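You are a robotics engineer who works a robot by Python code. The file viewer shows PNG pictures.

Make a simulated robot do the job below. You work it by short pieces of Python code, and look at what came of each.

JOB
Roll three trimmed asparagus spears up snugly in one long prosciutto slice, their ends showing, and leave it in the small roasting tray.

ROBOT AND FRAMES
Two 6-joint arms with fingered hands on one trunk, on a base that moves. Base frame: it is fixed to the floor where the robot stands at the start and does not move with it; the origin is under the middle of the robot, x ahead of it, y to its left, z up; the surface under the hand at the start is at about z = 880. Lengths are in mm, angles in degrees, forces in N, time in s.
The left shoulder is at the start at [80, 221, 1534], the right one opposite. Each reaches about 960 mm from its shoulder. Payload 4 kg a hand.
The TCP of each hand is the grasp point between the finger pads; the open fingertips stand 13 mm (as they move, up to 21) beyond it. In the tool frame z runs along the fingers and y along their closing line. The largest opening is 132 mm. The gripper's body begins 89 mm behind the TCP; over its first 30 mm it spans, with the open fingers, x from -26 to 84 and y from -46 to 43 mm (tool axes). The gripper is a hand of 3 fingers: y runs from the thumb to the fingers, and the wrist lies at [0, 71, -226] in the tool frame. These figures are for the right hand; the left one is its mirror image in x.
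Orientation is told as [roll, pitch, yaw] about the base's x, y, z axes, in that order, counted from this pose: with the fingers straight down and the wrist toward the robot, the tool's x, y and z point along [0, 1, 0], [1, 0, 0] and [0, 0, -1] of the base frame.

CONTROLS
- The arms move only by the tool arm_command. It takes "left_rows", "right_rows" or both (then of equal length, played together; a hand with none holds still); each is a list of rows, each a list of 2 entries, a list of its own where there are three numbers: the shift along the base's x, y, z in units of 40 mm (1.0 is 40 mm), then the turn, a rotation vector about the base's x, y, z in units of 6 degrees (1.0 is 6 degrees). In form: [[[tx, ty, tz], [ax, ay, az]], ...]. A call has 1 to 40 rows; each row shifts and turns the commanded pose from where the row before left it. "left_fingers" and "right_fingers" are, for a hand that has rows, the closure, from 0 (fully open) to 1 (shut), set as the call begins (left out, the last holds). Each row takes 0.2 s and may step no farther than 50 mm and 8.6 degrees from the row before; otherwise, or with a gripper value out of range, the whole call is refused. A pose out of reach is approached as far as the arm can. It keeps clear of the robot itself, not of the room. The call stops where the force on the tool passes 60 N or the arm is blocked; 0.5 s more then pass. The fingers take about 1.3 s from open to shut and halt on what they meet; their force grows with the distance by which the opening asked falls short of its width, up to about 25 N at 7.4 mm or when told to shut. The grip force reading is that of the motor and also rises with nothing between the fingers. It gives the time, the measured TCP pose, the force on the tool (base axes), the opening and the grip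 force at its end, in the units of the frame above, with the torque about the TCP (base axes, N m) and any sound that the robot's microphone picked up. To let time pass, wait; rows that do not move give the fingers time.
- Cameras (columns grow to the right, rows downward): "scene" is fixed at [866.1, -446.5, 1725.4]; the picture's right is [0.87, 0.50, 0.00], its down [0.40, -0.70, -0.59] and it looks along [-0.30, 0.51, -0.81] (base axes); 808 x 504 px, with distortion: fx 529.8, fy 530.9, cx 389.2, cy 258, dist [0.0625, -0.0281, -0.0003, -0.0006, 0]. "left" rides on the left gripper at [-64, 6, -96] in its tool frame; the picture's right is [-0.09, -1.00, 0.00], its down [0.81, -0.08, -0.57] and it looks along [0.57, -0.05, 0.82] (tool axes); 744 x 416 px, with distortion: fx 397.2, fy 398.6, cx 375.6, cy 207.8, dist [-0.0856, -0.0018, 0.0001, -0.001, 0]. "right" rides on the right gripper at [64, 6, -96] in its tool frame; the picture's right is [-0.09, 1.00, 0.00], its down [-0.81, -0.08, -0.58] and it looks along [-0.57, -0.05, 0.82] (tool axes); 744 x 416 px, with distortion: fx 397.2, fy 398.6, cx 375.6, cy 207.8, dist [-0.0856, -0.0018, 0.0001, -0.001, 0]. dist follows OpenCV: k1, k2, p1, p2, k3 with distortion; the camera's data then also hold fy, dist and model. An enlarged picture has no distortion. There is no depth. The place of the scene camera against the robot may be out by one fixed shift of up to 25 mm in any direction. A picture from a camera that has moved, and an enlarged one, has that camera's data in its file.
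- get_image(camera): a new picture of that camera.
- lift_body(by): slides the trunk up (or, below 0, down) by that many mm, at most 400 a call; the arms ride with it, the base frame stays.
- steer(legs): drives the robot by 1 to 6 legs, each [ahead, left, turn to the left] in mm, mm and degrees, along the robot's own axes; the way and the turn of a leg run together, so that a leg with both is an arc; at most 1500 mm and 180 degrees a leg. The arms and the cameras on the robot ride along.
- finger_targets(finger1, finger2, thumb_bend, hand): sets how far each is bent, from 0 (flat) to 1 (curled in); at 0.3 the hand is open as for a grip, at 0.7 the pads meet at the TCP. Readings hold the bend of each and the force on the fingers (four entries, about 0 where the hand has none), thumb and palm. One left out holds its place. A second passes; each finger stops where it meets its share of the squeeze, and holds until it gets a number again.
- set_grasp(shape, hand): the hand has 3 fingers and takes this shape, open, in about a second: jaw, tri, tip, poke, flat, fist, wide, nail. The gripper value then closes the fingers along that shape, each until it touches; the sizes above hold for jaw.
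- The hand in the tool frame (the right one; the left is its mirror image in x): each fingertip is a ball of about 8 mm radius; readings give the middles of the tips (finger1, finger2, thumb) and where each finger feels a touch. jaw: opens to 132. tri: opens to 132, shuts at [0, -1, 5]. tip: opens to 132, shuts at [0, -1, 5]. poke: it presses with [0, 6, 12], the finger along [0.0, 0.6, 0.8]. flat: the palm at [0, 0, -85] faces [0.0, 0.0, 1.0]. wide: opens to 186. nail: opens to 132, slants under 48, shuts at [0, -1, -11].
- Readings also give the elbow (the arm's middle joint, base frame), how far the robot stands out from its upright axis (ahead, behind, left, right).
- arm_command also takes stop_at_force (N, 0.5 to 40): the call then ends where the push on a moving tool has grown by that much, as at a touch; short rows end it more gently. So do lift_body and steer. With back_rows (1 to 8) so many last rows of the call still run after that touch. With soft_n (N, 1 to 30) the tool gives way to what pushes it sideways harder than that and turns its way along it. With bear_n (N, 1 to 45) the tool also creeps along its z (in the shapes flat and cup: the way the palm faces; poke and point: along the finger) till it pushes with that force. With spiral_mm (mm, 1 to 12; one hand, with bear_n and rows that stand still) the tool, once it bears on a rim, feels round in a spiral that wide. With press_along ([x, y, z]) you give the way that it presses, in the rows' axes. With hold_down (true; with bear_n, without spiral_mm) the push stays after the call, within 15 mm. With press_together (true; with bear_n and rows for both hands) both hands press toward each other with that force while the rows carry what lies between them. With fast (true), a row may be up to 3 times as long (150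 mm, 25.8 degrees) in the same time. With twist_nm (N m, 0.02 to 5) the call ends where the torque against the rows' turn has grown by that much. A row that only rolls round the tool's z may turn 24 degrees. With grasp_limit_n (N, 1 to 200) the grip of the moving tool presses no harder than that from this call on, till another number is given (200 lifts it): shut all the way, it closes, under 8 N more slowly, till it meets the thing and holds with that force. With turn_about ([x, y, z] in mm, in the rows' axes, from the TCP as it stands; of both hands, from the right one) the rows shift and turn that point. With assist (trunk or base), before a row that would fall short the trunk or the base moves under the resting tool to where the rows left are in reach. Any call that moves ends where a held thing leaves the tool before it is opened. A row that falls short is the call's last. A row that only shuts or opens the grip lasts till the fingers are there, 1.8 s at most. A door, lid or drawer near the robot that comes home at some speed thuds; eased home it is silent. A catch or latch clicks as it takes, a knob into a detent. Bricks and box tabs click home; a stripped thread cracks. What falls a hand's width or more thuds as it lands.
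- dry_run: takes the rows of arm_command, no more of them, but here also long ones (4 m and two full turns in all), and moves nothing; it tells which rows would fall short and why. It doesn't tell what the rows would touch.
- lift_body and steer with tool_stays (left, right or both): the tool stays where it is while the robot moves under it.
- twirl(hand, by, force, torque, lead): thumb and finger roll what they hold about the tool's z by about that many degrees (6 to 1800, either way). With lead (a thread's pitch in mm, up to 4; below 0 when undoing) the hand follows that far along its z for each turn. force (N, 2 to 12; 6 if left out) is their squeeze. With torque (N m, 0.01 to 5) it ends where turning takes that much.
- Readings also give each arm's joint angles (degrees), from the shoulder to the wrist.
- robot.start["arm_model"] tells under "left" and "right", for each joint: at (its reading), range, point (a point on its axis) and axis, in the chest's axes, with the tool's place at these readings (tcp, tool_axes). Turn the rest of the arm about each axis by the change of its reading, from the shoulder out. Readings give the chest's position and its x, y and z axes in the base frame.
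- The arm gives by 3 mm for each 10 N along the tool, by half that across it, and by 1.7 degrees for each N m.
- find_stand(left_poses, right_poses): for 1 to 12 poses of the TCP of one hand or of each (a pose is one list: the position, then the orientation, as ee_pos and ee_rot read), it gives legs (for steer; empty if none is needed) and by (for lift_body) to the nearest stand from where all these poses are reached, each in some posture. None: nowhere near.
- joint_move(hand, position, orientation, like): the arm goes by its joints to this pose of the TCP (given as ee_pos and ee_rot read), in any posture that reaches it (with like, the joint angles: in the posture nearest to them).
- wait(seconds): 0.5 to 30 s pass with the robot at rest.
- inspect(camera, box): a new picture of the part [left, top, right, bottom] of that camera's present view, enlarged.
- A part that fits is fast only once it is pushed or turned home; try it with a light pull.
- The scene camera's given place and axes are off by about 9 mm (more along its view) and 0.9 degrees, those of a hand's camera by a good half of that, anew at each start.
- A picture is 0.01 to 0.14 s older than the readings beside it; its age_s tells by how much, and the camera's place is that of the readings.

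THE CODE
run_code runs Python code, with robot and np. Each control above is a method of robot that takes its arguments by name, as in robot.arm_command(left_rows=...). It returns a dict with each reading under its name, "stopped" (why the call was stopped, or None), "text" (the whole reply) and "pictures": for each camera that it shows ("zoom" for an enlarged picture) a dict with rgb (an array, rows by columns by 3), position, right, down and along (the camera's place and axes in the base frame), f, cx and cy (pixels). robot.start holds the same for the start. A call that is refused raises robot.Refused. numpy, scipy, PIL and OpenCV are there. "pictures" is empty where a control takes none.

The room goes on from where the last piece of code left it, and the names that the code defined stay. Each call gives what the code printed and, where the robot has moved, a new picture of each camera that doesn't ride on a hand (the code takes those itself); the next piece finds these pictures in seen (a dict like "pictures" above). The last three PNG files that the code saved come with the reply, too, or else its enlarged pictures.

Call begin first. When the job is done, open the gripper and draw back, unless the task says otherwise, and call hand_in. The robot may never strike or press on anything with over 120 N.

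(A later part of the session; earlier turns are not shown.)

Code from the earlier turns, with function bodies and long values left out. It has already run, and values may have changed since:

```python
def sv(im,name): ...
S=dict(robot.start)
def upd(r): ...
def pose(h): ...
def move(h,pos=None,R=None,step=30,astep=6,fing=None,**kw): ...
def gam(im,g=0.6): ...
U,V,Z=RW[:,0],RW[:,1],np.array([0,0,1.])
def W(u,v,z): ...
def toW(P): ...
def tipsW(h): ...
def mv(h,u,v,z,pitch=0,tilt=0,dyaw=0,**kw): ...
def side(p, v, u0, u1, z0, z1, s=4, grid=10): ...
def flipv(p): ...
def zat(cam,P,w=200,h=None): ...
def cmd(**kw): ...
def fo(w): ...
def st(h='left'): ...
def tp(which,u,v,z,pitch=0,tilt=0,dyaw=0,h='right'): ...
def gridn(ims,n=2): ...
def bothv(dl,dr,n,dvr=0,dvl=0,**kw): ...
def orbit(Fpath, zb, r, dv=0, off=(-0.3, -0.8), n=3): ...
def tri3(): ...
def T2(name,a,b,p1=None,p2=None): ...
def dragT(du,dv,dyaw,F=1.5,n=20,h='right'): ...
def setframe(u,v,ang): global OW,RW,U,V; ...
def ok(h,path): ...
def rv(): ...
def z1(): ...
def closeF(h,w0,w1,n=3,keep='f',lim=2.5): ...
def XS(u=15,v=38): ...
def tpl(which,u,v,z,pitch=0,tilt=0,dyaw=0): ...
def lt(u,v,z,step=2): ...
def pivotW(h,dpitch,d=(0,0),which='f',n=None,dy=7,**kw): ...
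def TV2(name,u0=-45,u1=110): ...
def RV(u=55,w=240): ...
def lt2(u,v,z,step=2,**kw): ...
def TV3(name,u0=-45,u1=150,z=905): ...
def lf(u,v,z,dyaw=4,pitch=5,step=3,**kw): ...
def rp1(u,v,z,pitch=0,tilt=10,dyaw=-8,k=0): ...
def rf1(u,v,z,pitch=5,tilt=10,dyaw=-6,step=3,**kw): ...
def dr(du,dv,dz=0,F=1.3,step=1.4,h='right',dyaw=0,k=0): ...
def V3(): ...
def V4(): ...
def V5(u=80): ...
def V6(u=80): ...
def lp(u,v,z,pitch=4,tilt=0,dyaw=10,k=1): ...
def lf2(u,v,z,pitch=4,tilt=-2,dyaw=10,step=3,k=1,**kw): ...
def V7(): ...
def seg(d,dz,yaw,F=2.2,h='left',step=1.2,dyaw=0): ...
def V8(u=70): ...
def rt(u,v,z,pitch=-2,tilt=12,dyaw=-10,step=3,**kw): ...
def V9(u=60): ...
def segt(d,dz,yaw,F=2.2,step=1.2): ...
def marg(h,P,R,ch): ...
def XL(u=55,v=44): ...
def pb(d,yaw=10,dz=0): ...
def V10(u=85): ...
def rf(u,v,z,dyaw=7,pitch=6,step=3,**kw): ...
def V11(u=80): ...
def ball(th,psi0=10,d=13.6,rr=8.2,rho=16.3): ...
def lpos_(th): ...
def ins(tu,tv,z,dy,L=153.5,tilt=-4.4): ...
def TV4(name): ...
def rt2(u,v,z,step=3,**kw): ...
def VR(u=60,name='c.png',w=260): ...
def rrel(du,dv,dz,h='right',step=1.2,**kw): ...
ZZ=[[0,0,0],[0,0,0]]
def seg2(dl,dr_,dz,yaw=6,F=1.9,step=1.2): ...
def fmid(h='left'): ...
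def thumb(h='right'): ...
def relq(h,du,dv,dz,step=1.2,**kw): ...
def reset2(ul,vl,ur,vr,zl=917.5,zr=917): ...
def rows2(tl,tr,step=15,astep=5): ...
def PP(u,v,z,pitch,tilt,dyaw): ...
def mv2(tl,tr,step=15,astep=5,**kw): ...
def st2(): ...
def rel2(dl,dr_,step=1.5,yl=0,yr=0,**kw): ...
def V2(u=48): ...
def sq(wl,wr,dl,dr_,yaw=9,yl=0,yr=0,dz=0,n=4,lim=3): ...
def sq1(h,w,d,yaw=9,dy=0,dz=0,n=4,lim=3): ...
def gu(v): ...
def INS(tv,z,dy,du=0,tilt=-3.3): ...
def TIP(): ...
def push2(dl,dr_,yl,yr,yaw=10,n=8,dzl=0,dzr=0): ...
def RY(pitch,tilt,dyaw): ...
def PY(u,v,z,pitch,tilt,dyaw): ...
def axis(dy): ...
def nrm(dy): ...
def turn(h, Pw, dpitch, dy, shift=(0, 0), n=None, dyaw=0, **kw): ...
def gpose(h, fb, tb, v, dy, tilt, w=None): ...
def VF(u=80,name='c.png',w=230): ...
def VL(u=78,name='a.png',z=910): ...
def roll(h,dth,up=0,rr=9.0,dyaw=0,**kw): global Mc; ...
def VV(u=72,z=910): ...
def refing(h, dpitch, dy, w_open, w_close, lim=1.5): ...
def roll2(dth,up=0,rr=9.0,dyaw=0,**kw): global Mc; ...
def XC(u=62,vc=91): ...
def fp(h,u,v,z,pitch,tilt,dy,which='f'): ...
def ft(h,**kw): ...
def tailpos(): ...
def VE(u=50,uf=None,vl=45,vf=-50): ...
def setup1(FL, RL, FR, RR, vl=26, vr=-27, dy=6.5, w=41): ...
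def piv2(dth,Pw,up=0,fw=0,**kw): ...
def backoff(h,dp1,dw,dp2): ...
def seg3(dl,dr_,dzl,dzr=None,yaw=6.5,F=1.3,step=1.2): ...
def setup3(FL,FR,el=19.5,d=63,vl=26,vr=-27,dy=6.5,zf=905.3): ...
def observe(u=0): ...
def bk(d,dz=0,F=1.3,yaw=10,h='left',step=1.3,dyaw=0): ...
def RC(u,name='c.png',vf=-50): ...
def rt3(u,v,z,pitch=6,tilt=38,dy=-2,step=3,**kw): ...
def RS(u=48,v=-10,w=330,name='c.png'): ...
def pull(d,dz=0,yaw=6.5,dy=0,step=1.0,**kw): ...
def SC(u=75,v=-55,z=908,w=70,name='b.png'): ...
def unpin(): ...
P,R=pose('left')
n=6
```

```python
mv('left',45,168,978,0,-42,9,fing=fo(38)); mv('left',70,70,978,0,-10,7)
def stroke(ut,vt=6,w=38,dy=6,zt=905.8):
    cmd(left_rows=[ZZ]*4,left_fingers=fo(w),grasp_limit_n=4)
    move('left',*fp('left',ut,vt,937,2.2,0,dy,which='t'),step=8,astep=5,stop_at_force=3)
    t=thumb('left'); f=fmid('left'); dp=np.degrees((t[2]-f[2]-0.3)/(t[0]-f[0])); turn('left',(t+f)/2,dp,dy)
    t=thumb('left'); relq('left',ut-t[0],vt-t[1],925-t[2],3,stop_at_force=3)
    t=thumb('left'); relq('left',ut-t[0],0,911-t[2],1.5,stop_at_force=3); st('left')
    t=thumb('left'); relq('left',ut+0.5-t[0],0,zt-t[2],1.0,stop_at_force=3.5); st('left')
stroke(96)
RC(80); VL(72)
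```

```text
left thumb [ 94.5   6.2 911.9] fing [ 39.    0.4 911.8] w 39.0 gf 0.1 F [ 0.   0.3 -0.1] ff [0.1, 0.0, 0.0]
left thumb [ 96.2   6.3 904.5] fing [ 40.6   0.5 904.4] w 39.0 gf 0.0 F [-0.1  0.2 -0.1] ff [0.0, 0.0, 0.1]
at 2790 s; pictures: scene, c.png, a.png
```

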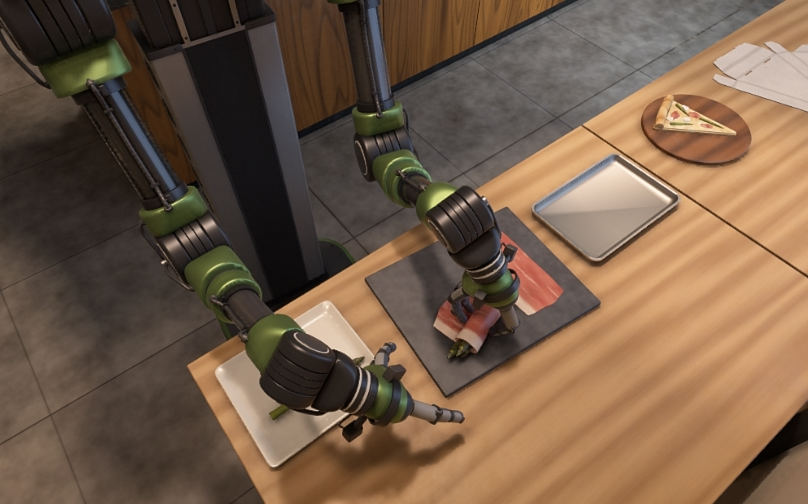

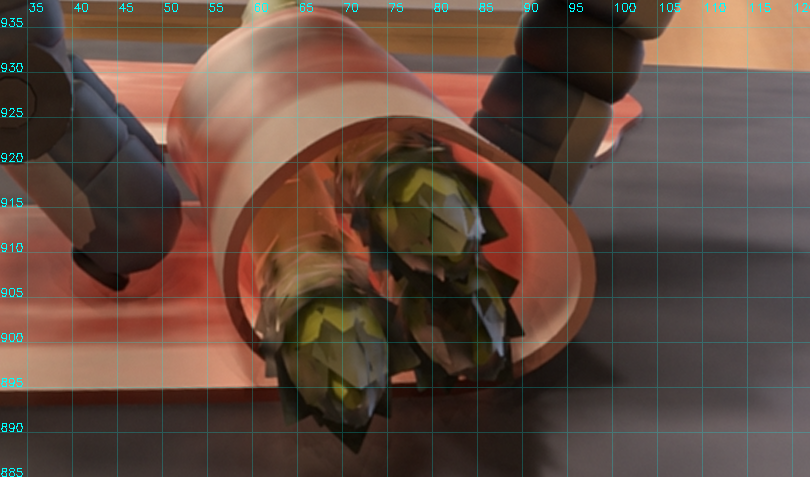

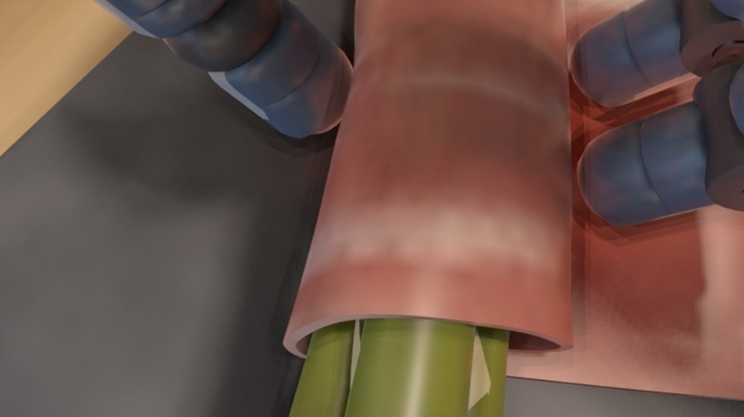

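```python
relq('left',0,0,0.8,1)
sq1('left',33,2.8,yaw=6,lim=2.5,n=6); st('left')
sq1('left',28,0,yaw=6,lim=2.5,n=6); st('left'); print(tipsW('left').round(1))
RC(80); VL(72)
```

```text
left thumb [ 95.5   7.1 905.7] fing [ 46.2   1.6 905.9] w 31.2 gf 0.8 F [-0.8  0.   0.2] ff [0.1, 0.0, 0.1]
left thumb [ 94.4   6.5 906.9] fing [ 46.6   1.6 905.7] w 31.7 gf 2.6 F [-0.5  0.2  0.1] ff [0.1, 0.0, 0.0]
[[ 44.5  13.9 906.1]
 [ 48.7 -10.7 905.3]
 [ 94.4   6.5 906.9]]
at 2794 s; pictures: scene, c.png, a.png
```

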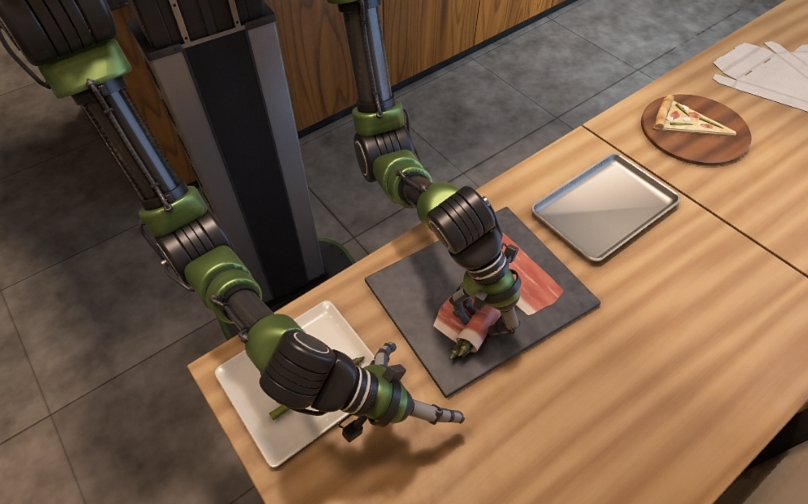

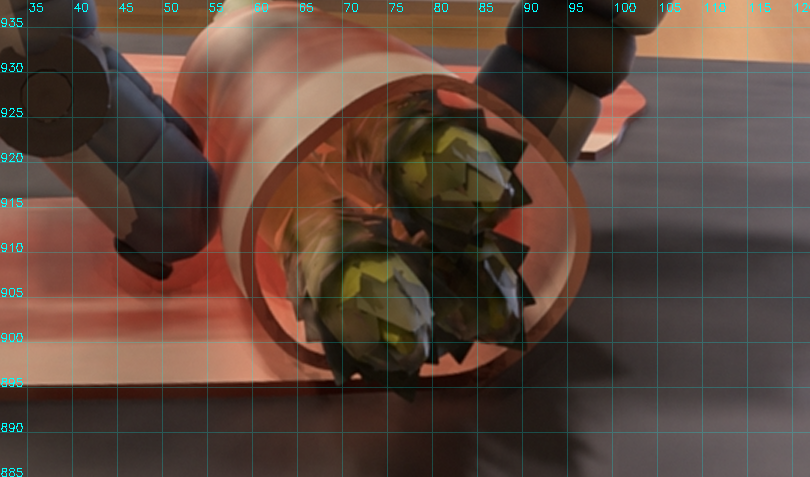

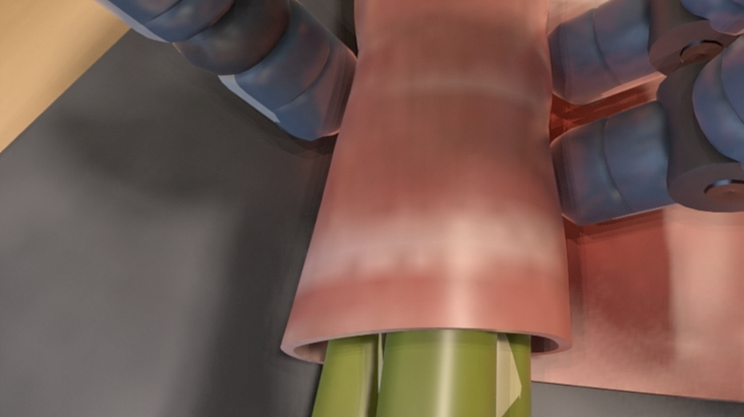

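```python
relq('left',-20,-4,-0.5,1.5,stop_at_force=3); st('left')
relq('left',-22,-4,0,1.5,stop_at_force=3); st('left')
mv('right',45,-160,934,-5,41,-4)
RC(38); VL(30); TV3('b.png',z=908)
```

```text
left thumb [ 74.2   0.6 908.6] fing [ 26.4  -4.3 907.4] w 31.7 gf 2.5 F [ 0.3  0.4 -0.6] ff [0.0, 0.0, 0.1]
left thumb [ 53.   -4.3 908. ] fing [  5.2  -9.1 906.8] w 31.7 gf 2.7 F [ 1.7  0.2 -1.5] ff [0.0, 0.1, 0.1]
at 2802 s; pictures: scene, c.png, a.png, b.png
```

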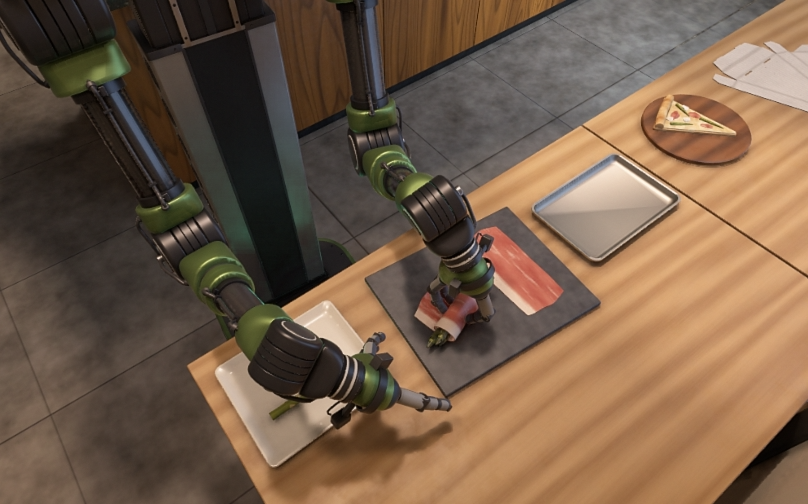

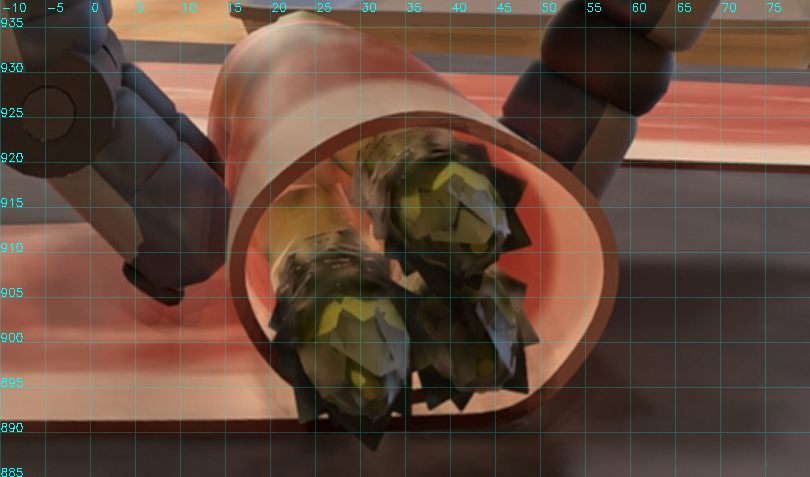

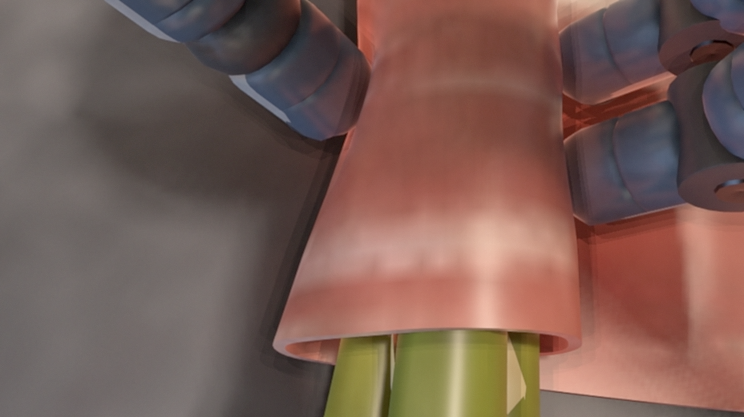

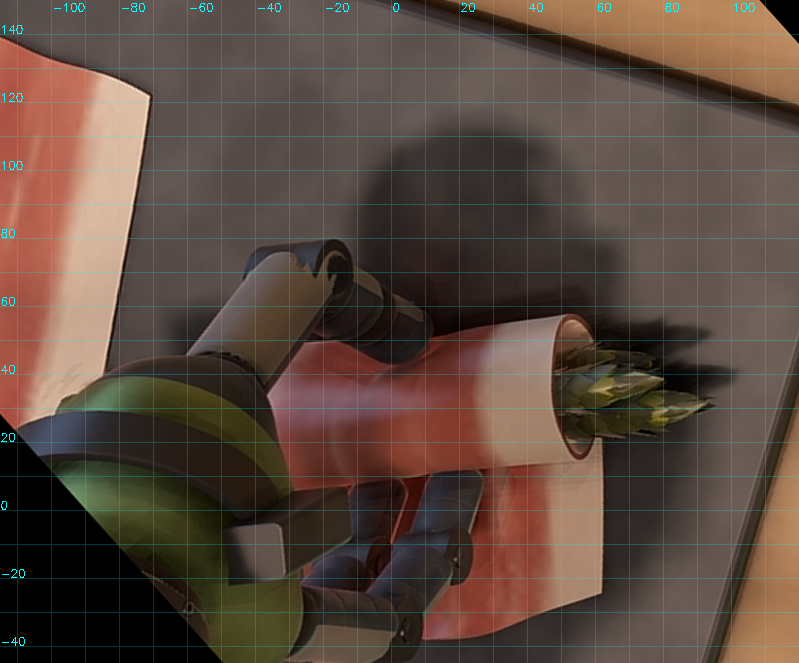

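```python
def stroke2(Cu,vt,w=40,dy=6,zt=905.5):
    sq1('left',w,-(w-S['left_width'])/2+1.5,yaw=dy,dz=1,lim=4,n=4)
    relq('left',0,0,930-thumb('left')[2],4)
    t=thumb('left'); f=fmid('left'); dp=np.degrees((t[2]-f[2]-0.3)/(t[0]-f[0])); turn('left',(t+f)/2,dp,dy)
    for du,z,stp in [(10,928,3),(12,919.5,1.5),(14.7,914,1.3),(17,909,1.2),(17.6,zt,1.0)]:
        t=thumb('left'); relq('left',Cu+du-t[0],vt-t[1],z-t[2],stp,stop_at_force=4)
    st('left')
def RC(u,name='c.png',vf=-57):
    pr=zat('right',W(u,vf,908),240); sv(side(pr,vf,u-48,u+42,885,938,s=9,grid=5),name)
def VL(u=78,name='a.png',z=910,v=38):
    pl=zat('left',W(u,v,z),440); sv(gam(flipv(pl),0.8),name)
stroke2(36,-4)
RC(38); VL(30)
```

```text
left thumb [ 55.1  -3.7 906.4] fing [ -0.9  -9.5 905.9] w 40.6 gf 0.0 F [-0.4 -0.1  0.2] ff [0.1, 0.0, 0.1]
at 2813 s; pictures: scene, c.png, a.png
```

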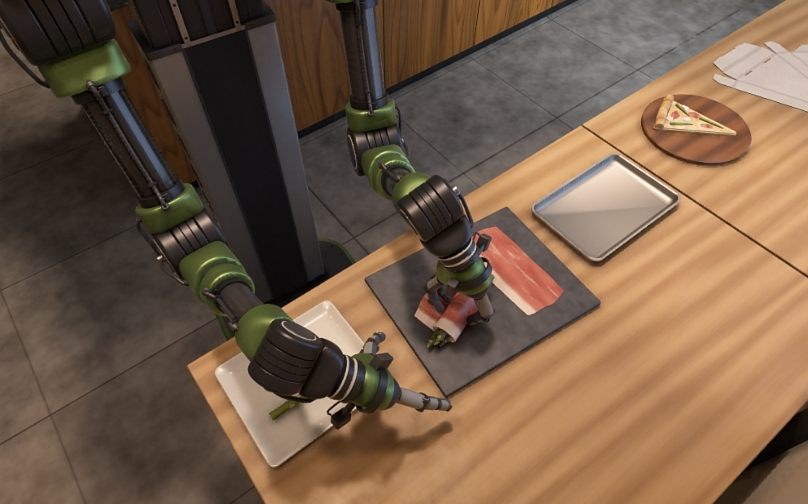

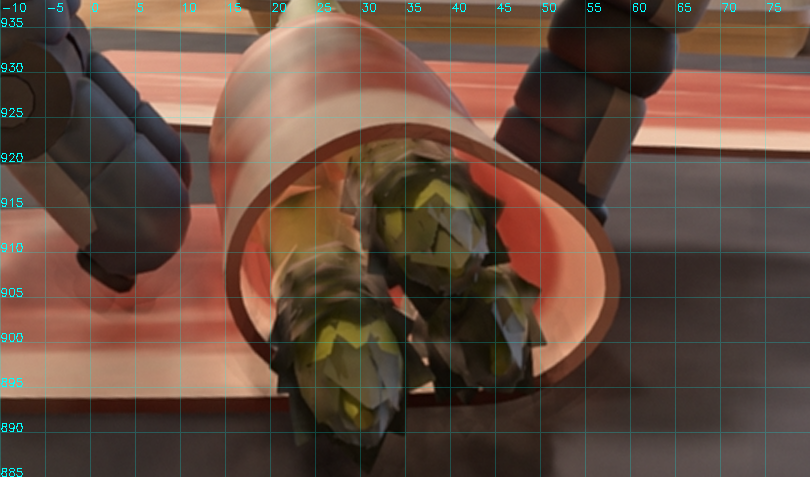

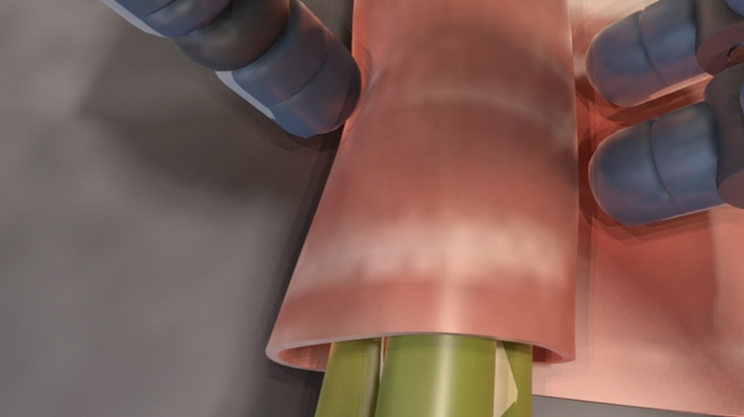

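```python
cmd(left_rows=[[list((nrm(6)*5.5+V*4)/4/40),[0,0,0]]]*4,left_fingers=fo(52)); st('left')
def pin(u,v,F=5):
    mv('right',10,-158,968,2,38,-2)
    rt3(u,-90,950,tilt=38,step=10); rt3(u,v-24,922,tilt=38,step=6,stop_at_force=2.5); rt3(u,v,908,tilt=38,step=2.5,stop_at_force=2.5)
    cmd(right_rows=[ZZ]*9,bear_n=F,press_along=[0,0,-1],hold_down=True); st('right')
print(ok('right',[tp('t',-28,-90,950,6,38,-2),tp('t',-28,-22,902,6,38,-2)]))
print(toW(tp('t',-28,-22,902,6,38,-2)[0]))
```

```text
left thumb [ 65.8  -0.4 904.5] fing [ -2.8  -7.2 904.3] w 51.8 gf 0.0 F [ 0.1 -1.3  0.3] ff [0.1, 0.1, 0.0]
(6, 'every row is in reach')
[-102.4  -22.4  914.8]
at 2815 s; pictures: scene
```

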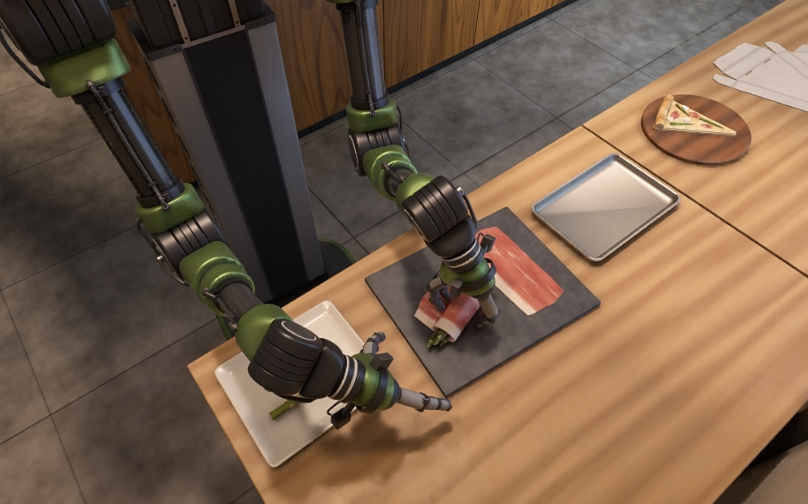

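```python
move('left',*fp('left',4,-4,905,2.5,0,6),step=1.5,astep=3,stop_at_force=2.5); st('left')
pin(-28,-22)
def upst(d=11.5,dz=8.5):
    a=np.radians(6); relq('left',d*np.cos(a),d*np.sin(a),dz,1.0,stop_at_force=3.5); st('left')
upst()
VL(38); SC(45,-62)
```

```text
left thumb [ 73.    3.2 904.3] fing [  4.5  -3.5 906.3] w 52.2 gf 0.1 F [-0.3 -0.2 -0.7] ff [0.1, 0.0, 0.0]
right thumb [-26.6 -22.8 902.9] fing [-174.   -19.4  918.8] w 132.0 gf 0.1 F [-2.5  0.2  6.7] ff [0.0, 0.0, 0.0]
left thumb [ 86.    4.  913.9] fing [ 17.5  -2.8 915.9] w 51.8 gf 0.0 F [-0.7  0.3  1.4] ff [0.0, 0.0, 0.1]
at 2832 s; pictures: scene, a.png, b.png
```

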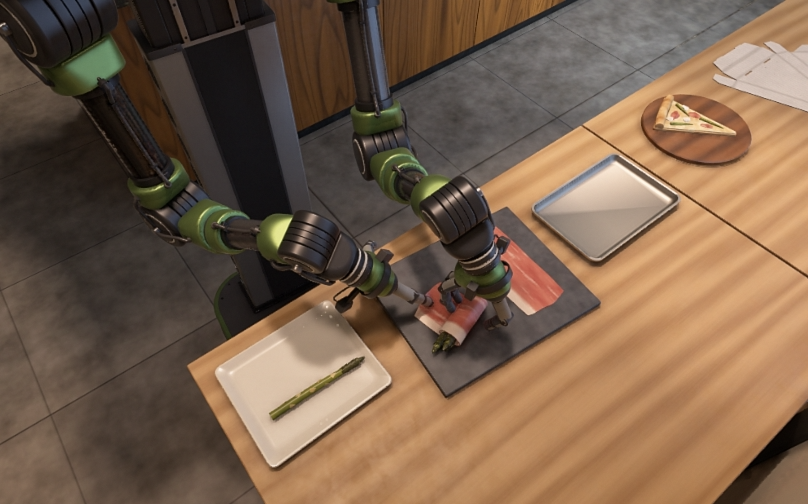

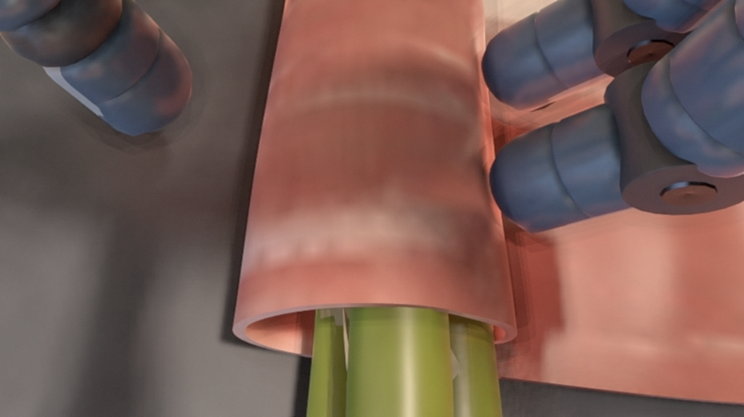

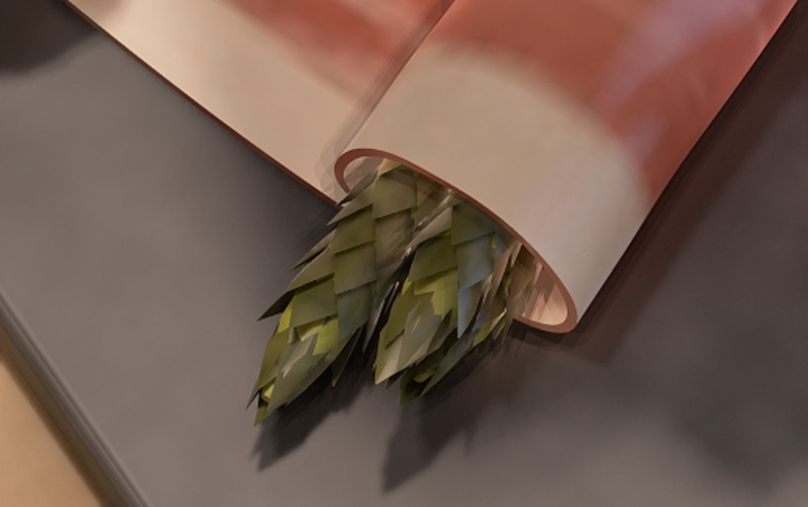

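```python
move('left',*fp('left',7,-4,915,2.5,0,6),step=2.5,astep=3)
move('left',*fp('left',7.5,-4,905,2.5,0,6),step=2,astep=3,stop_at_force=2.5)
move('left',*fp('left',12,-3.5,904.8,2.5,0,6),step=1.2,astep=3,stop_at_force=2.5); st('left')
VL(38,'c.png')
upst(8.5,7)
VL(44); SC(50,-62)
```

```text
left thumb [ 82.4   4.  903.2] fing [ 13.9  -2.3 905.8] w 52.3 gf 0.0 F [-0.3 -0.3  0.2] ff [0.0, 0.0, 0.0]
left thumb [ 89.5   5.6 910.1] fing [ 21.   -0.8 912.7] w 52.3 gf 0.0 F [-1.  -0.4 -0.1] ff [0.1, 0.0, 0.0]
at 2840 s; pictures: scene, c.png, a.png, b.png
```

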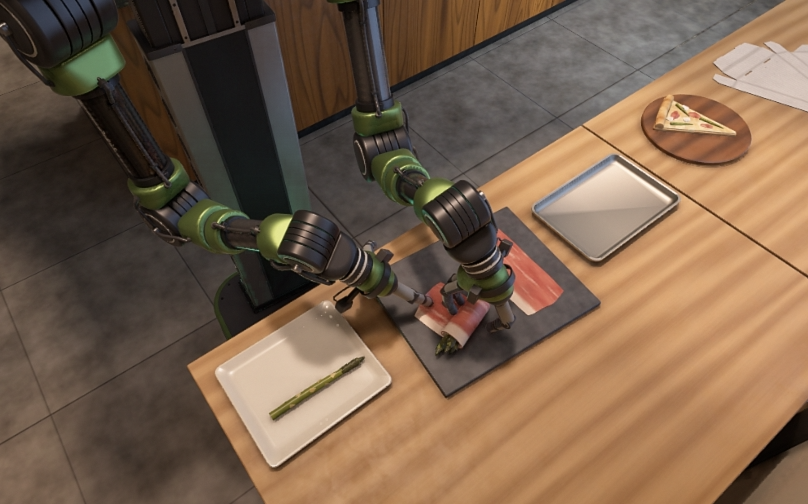

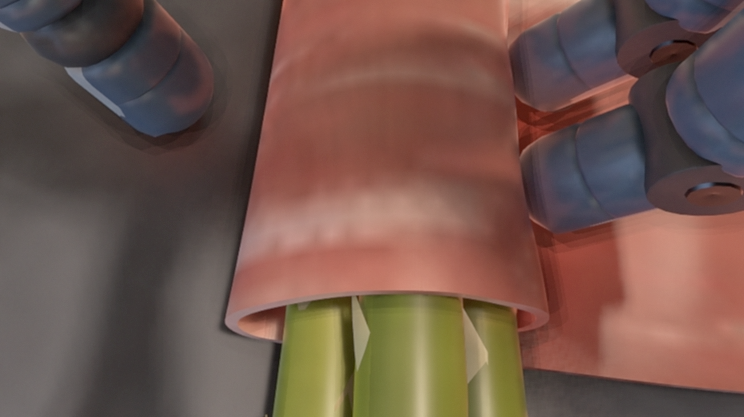

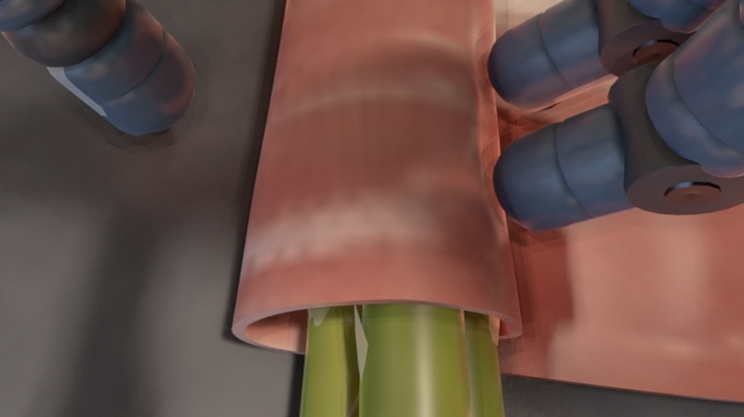

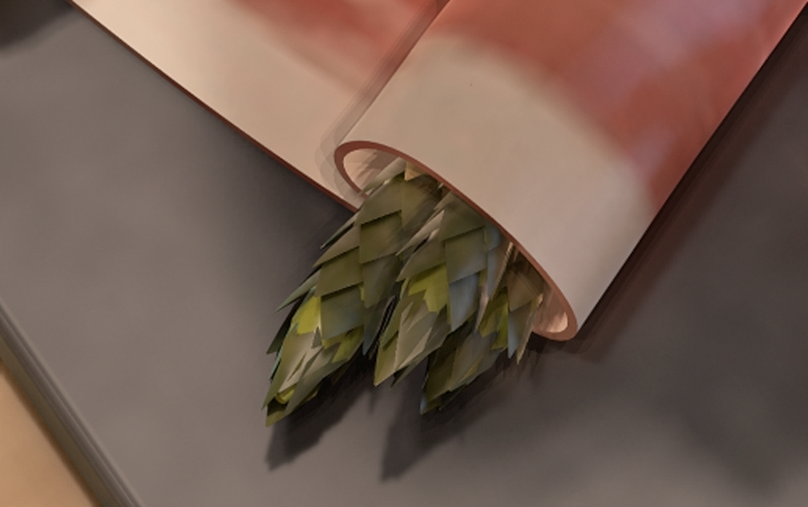

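```python
relq('left',-3,0,5,2); relq('left',0,0,12,4)
cmd(left_rows=[ZZ]*4,left_fingers=fo(39),grasp_limit_n=4)
t=thumb('left'); f=fmid('left'); dp=np.degrees((t[2]-f[2]-0.5)/(t[0]-f[0])); turn('left',(t+f)/2,dp,6)
for u,z,stp in [(64,929,3),(64.5,920,1.5),(66.5,913,1.3),(68,905.3,1.0)]:
    t=thumb('left'); relq('left',u-t[0],2-t[1],z-t[2],stp,stop_at_force=4.5)
st('left'); st('right')
VL(44); SC(50,-62)
```

```text
left thumb [ 68.7   1.8 902.2] fing [ 10.6  -4.5 903.3] w 39.0 gf 0.0 F [ 1.  -0.4  1.7] ff [0.0, 0.2, 0.0]
right thumb [-25.4 -23.  902.3] fing [-173.1  -18.8  917.6] w 131.9 gf 0.1 F [1.4 1.3 4.7] ff [0.0, 0.0, 0.1]
at 2852 s; pictures: scene, a.png, b.png
```

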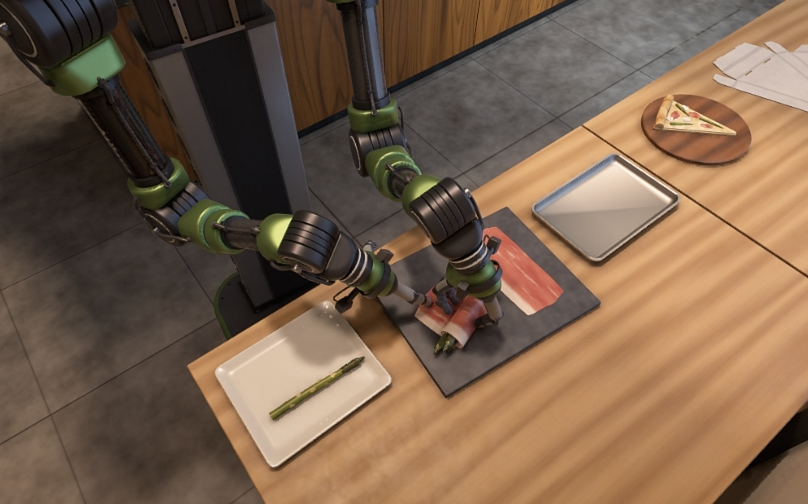

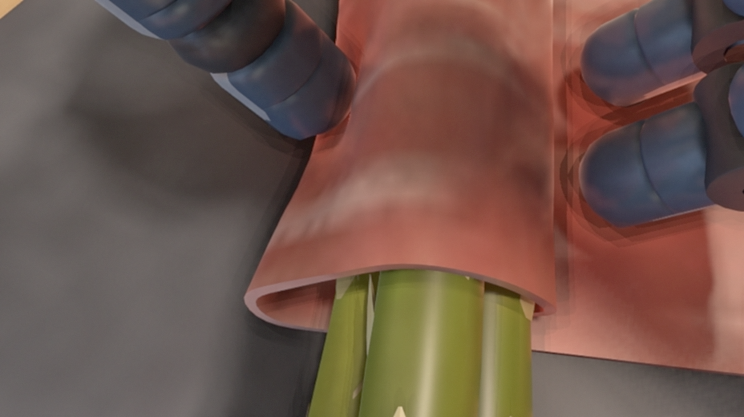

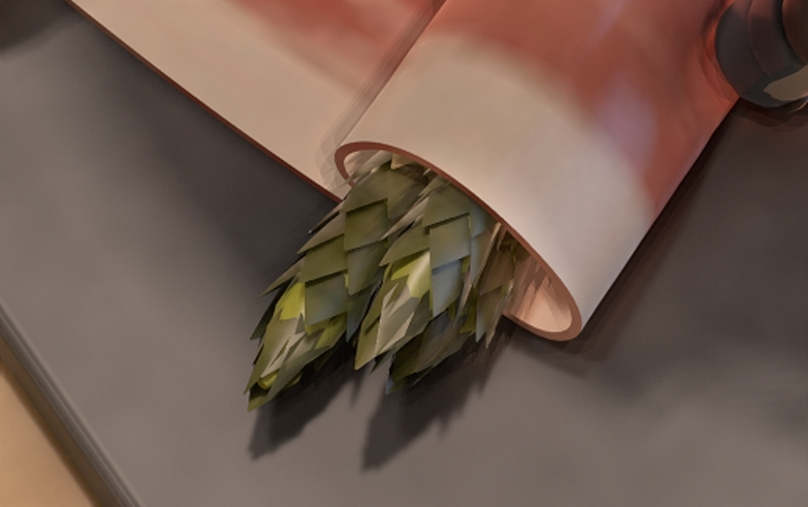

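```python
relq('left',0,0,1.6,1)
sq1('left',32,3.2,yaw=6,lim=3,n=6); st('left')
sq1('left',27.5,0.3,yaw=6,lim=3,n=5); st('left')
VL(44,'c.png')
pull(6,dz=0,yaw=6)
VL(49); SC(55,-62)
```

```text
left thumb [ 68.3   1.8 903.4] fing [ 19.2  -2.6 904. ] w 30.6 gf 0.6 F [ 0.1 -0.3  0.6] ff [0.0, 0.0, 0.0]
left thumb [ 67.8   2.1 906.5] fing [ 20.5  -2.6 905. ] w 29.2 gf 2.9 F [-0.4  0.  -0.1] ff [0.0, 0.1, 0.1]
left thumb [ 71.4   2.7 906.3] fing [ 25.9  -2.  904.6] w 29.1 gf 2.6 F [-1.2 -0.1  0.3] ff [0.1, 0.0, 0.1]
right thumb [-24.7 -23.3 902.5] fing [-172.8  -18.5  917.8] w 131.6 gf 0.0 F [-0.9 -0.4  4.7] ff [0.0, 0.1, 0.1]
at 2860 s; pictures: scene, c.png, a.png, b.png
```

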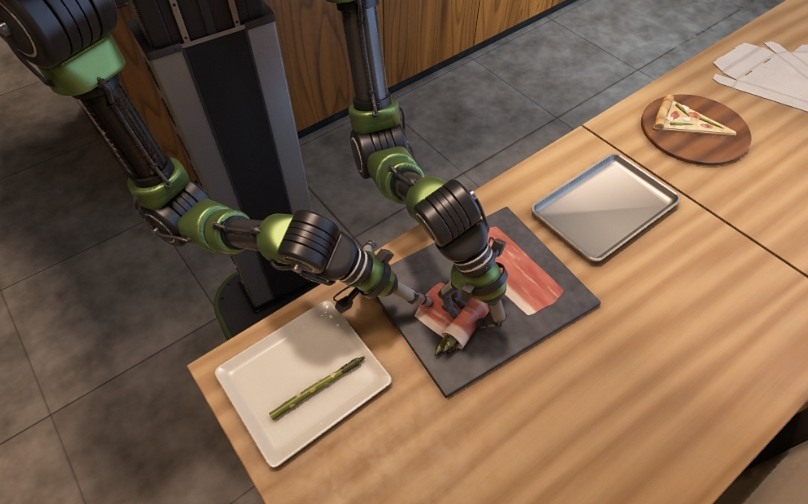

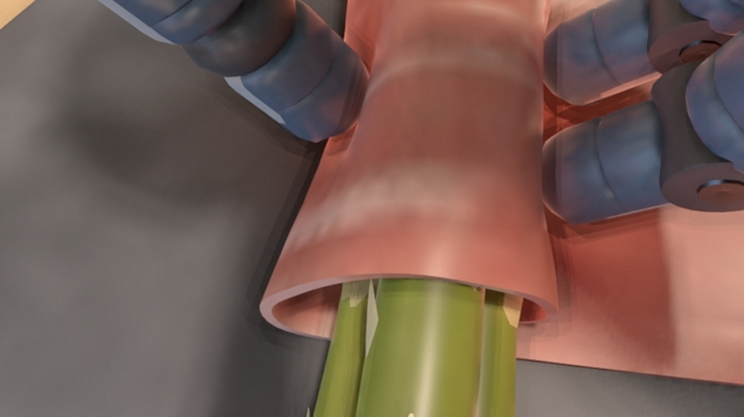

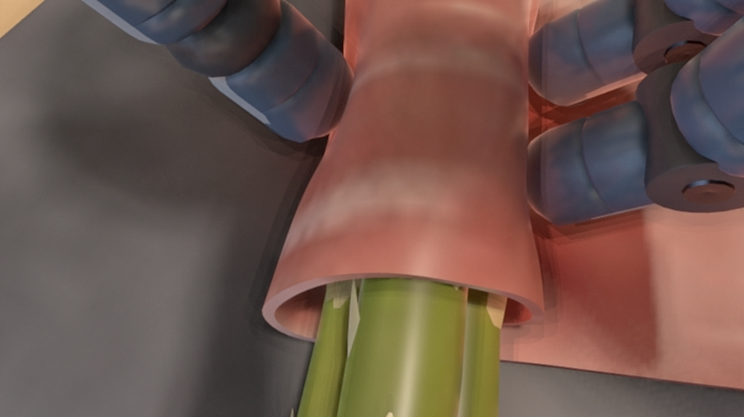

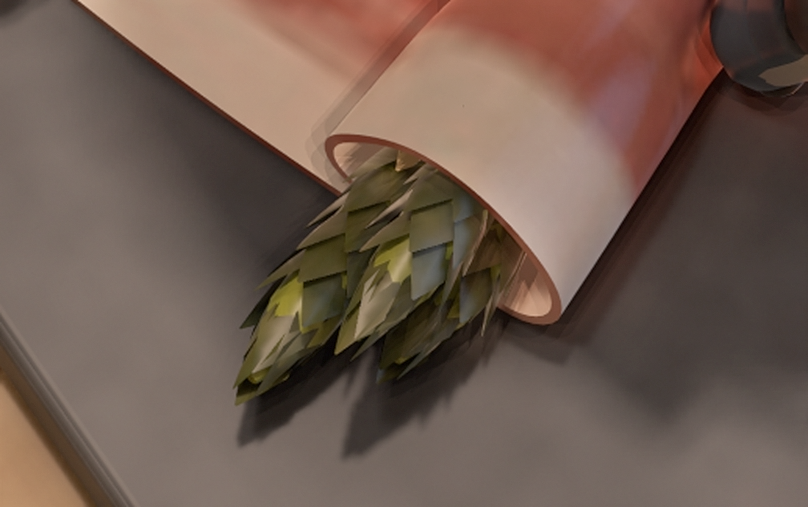

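```python
pull(6,dz=0,yaw=6); upd(robot.wait(seconds=0.6)); st('left')
VL(55); SC(61,-62)
```

```text
left thumb [ 76.3   3.  907. ] fing [ 30.1  -1.4 905.7] w 29.4 gf 3.4 F [-1.1 -0.   1.6] ff [0.0, 0.0, 0.0]
right thumb [-24.5 -23.4 902.4] fing [-172.6  -18.3  917.7] w 131.7 gf 0.0 F [ 0.2 -0.7  4.8] ff [0.0, 0.0, 0.1]
left thumb [ 76.5   3.  907. ] fing [ 30.3  -1.4 905.7] w 29.4 gf 2.5 F [-0.7  0.1  2.8] ff [0.0, 0.0, 0.0]
at 2865 s; pictures: scene, a.png, b.png
```

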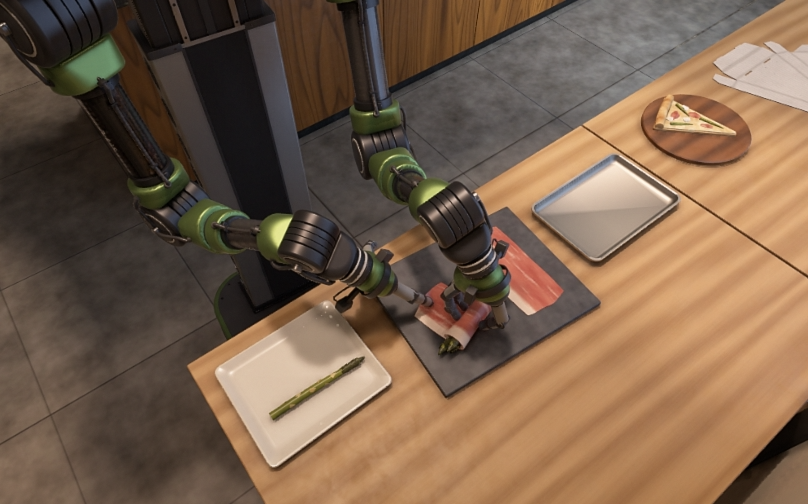

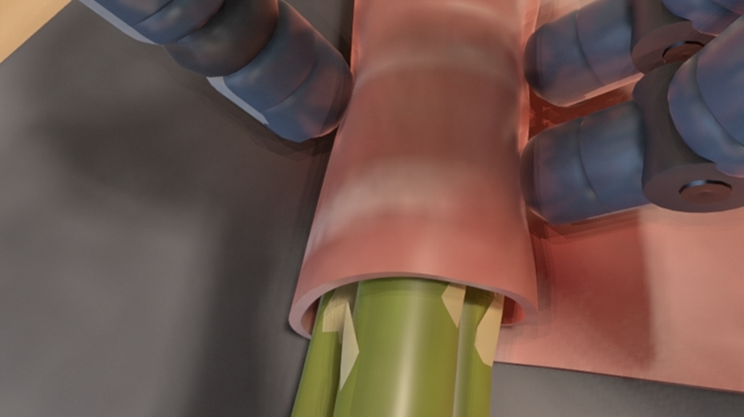

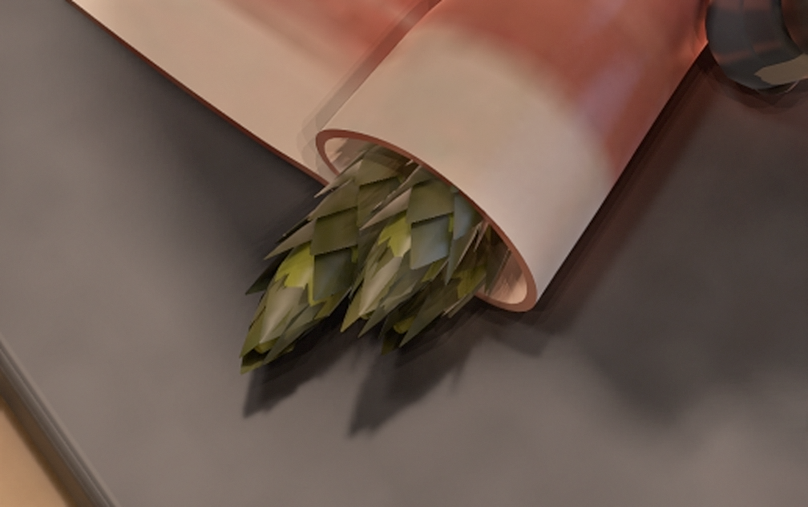

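```python
pull(2.5,dz=0.3,yaw=6,dy=3,step=0.6); upd(robot.wait(seconds=0.6)); st('left'); print(tipsW('left').round(1))
VL(57); SC(63,-62)
```

```text
left thumb [ 79.2   4.6 907.8] fing [ 33.3  -2.3 906.5] w 29.4 gf 2.6 F [-0.9 -1.   2.2] ff [0.1, 0.1, 0.0]
right thumb [-25.  -23.1 902.4] fing [-173.   -18.3  917.7] w 131.0 gf 0.0 F [-0.3  0.3  3.8] ff [0.0, 0.0, 0.0]
left thumb [ 79.2   4.7 907.9] fing [ 33.3  -2.2 906.6] w 29.4 gf 3.0 F [-1.7 -1.5  1.2] ff [0.0, 0.1, 0.0]
[[ 31.8   9.5 905.9]
 [ 34.8 -14.  907.4]
 [ 79.2   4.7 907.9]]
at 2867 s; pictures: scene, a.png, b.png
```

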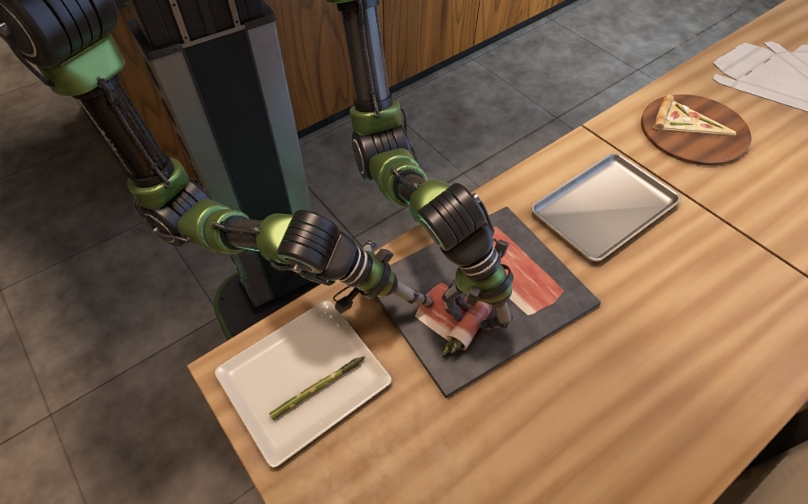

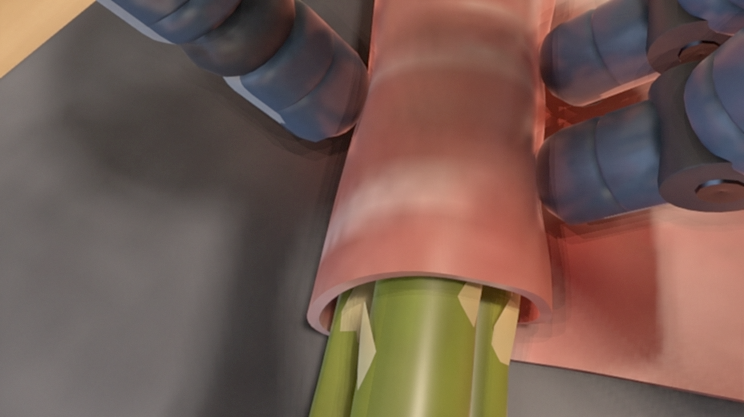

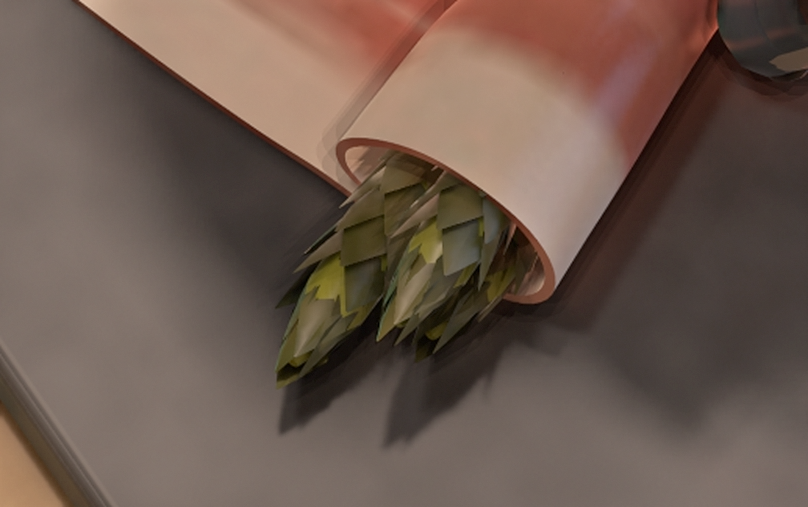

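```python
relq('left',-0.7,0,0,1)
relq('right',0,-4,10,3); p=thumb('right'); rt3(p[0],-90,950,tilt=37,step=10)
mv('right',30,-158,968,2,39,-2); mv('right',52,-162,934,-5,41,-4)
RC(62); VL(57); st('left')
```

```text
left thumb [ 79.2   4.5 908.4] fing [ 33.4  -2.4 907.1] w 29.4 gf 2.7 F [-0.8 -0.6  1.8] ff [0.0, 0.0, 0.0]
at 2873 s; pictures: scene, c.png, a.png
```

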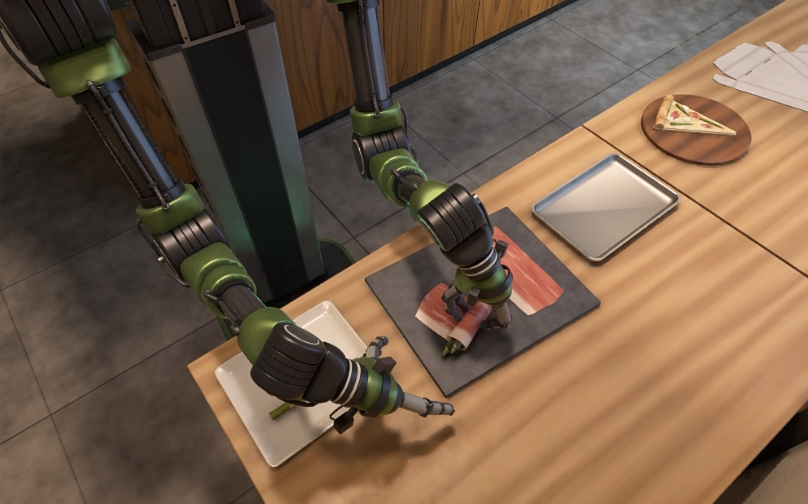

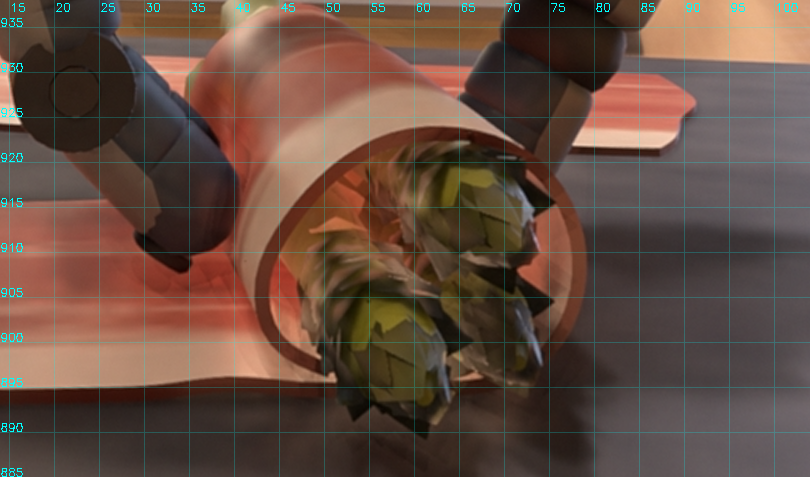

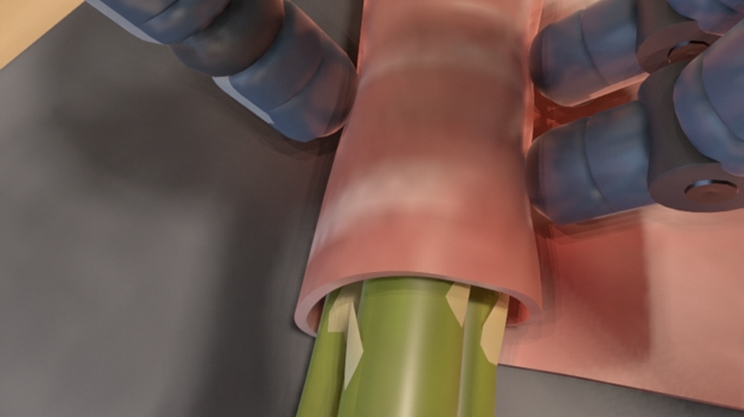

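```python
sq1('left',42,0,yaw=7,dz=1,lim=4,n=5); relq('left',0,0,30,5)
cmd(left_rows=[ZZ]*4,left_fingers=fo(50))
move('left',*fp('left',58,-6,942,4,0,7),step=4,astep=3,stop_at_force=3); st('left')
RC(62); VL(57)
```

```text
left thumb [125.6   3.9 940.1] fing [ 58.9  -5.3 943.6] w 49.9 gf 0.0 F [-0.1  0.3  1.2] ff [0.0, 0.0, 0.1]
at 2880 s; pictures: scene, c.png, a.png
```

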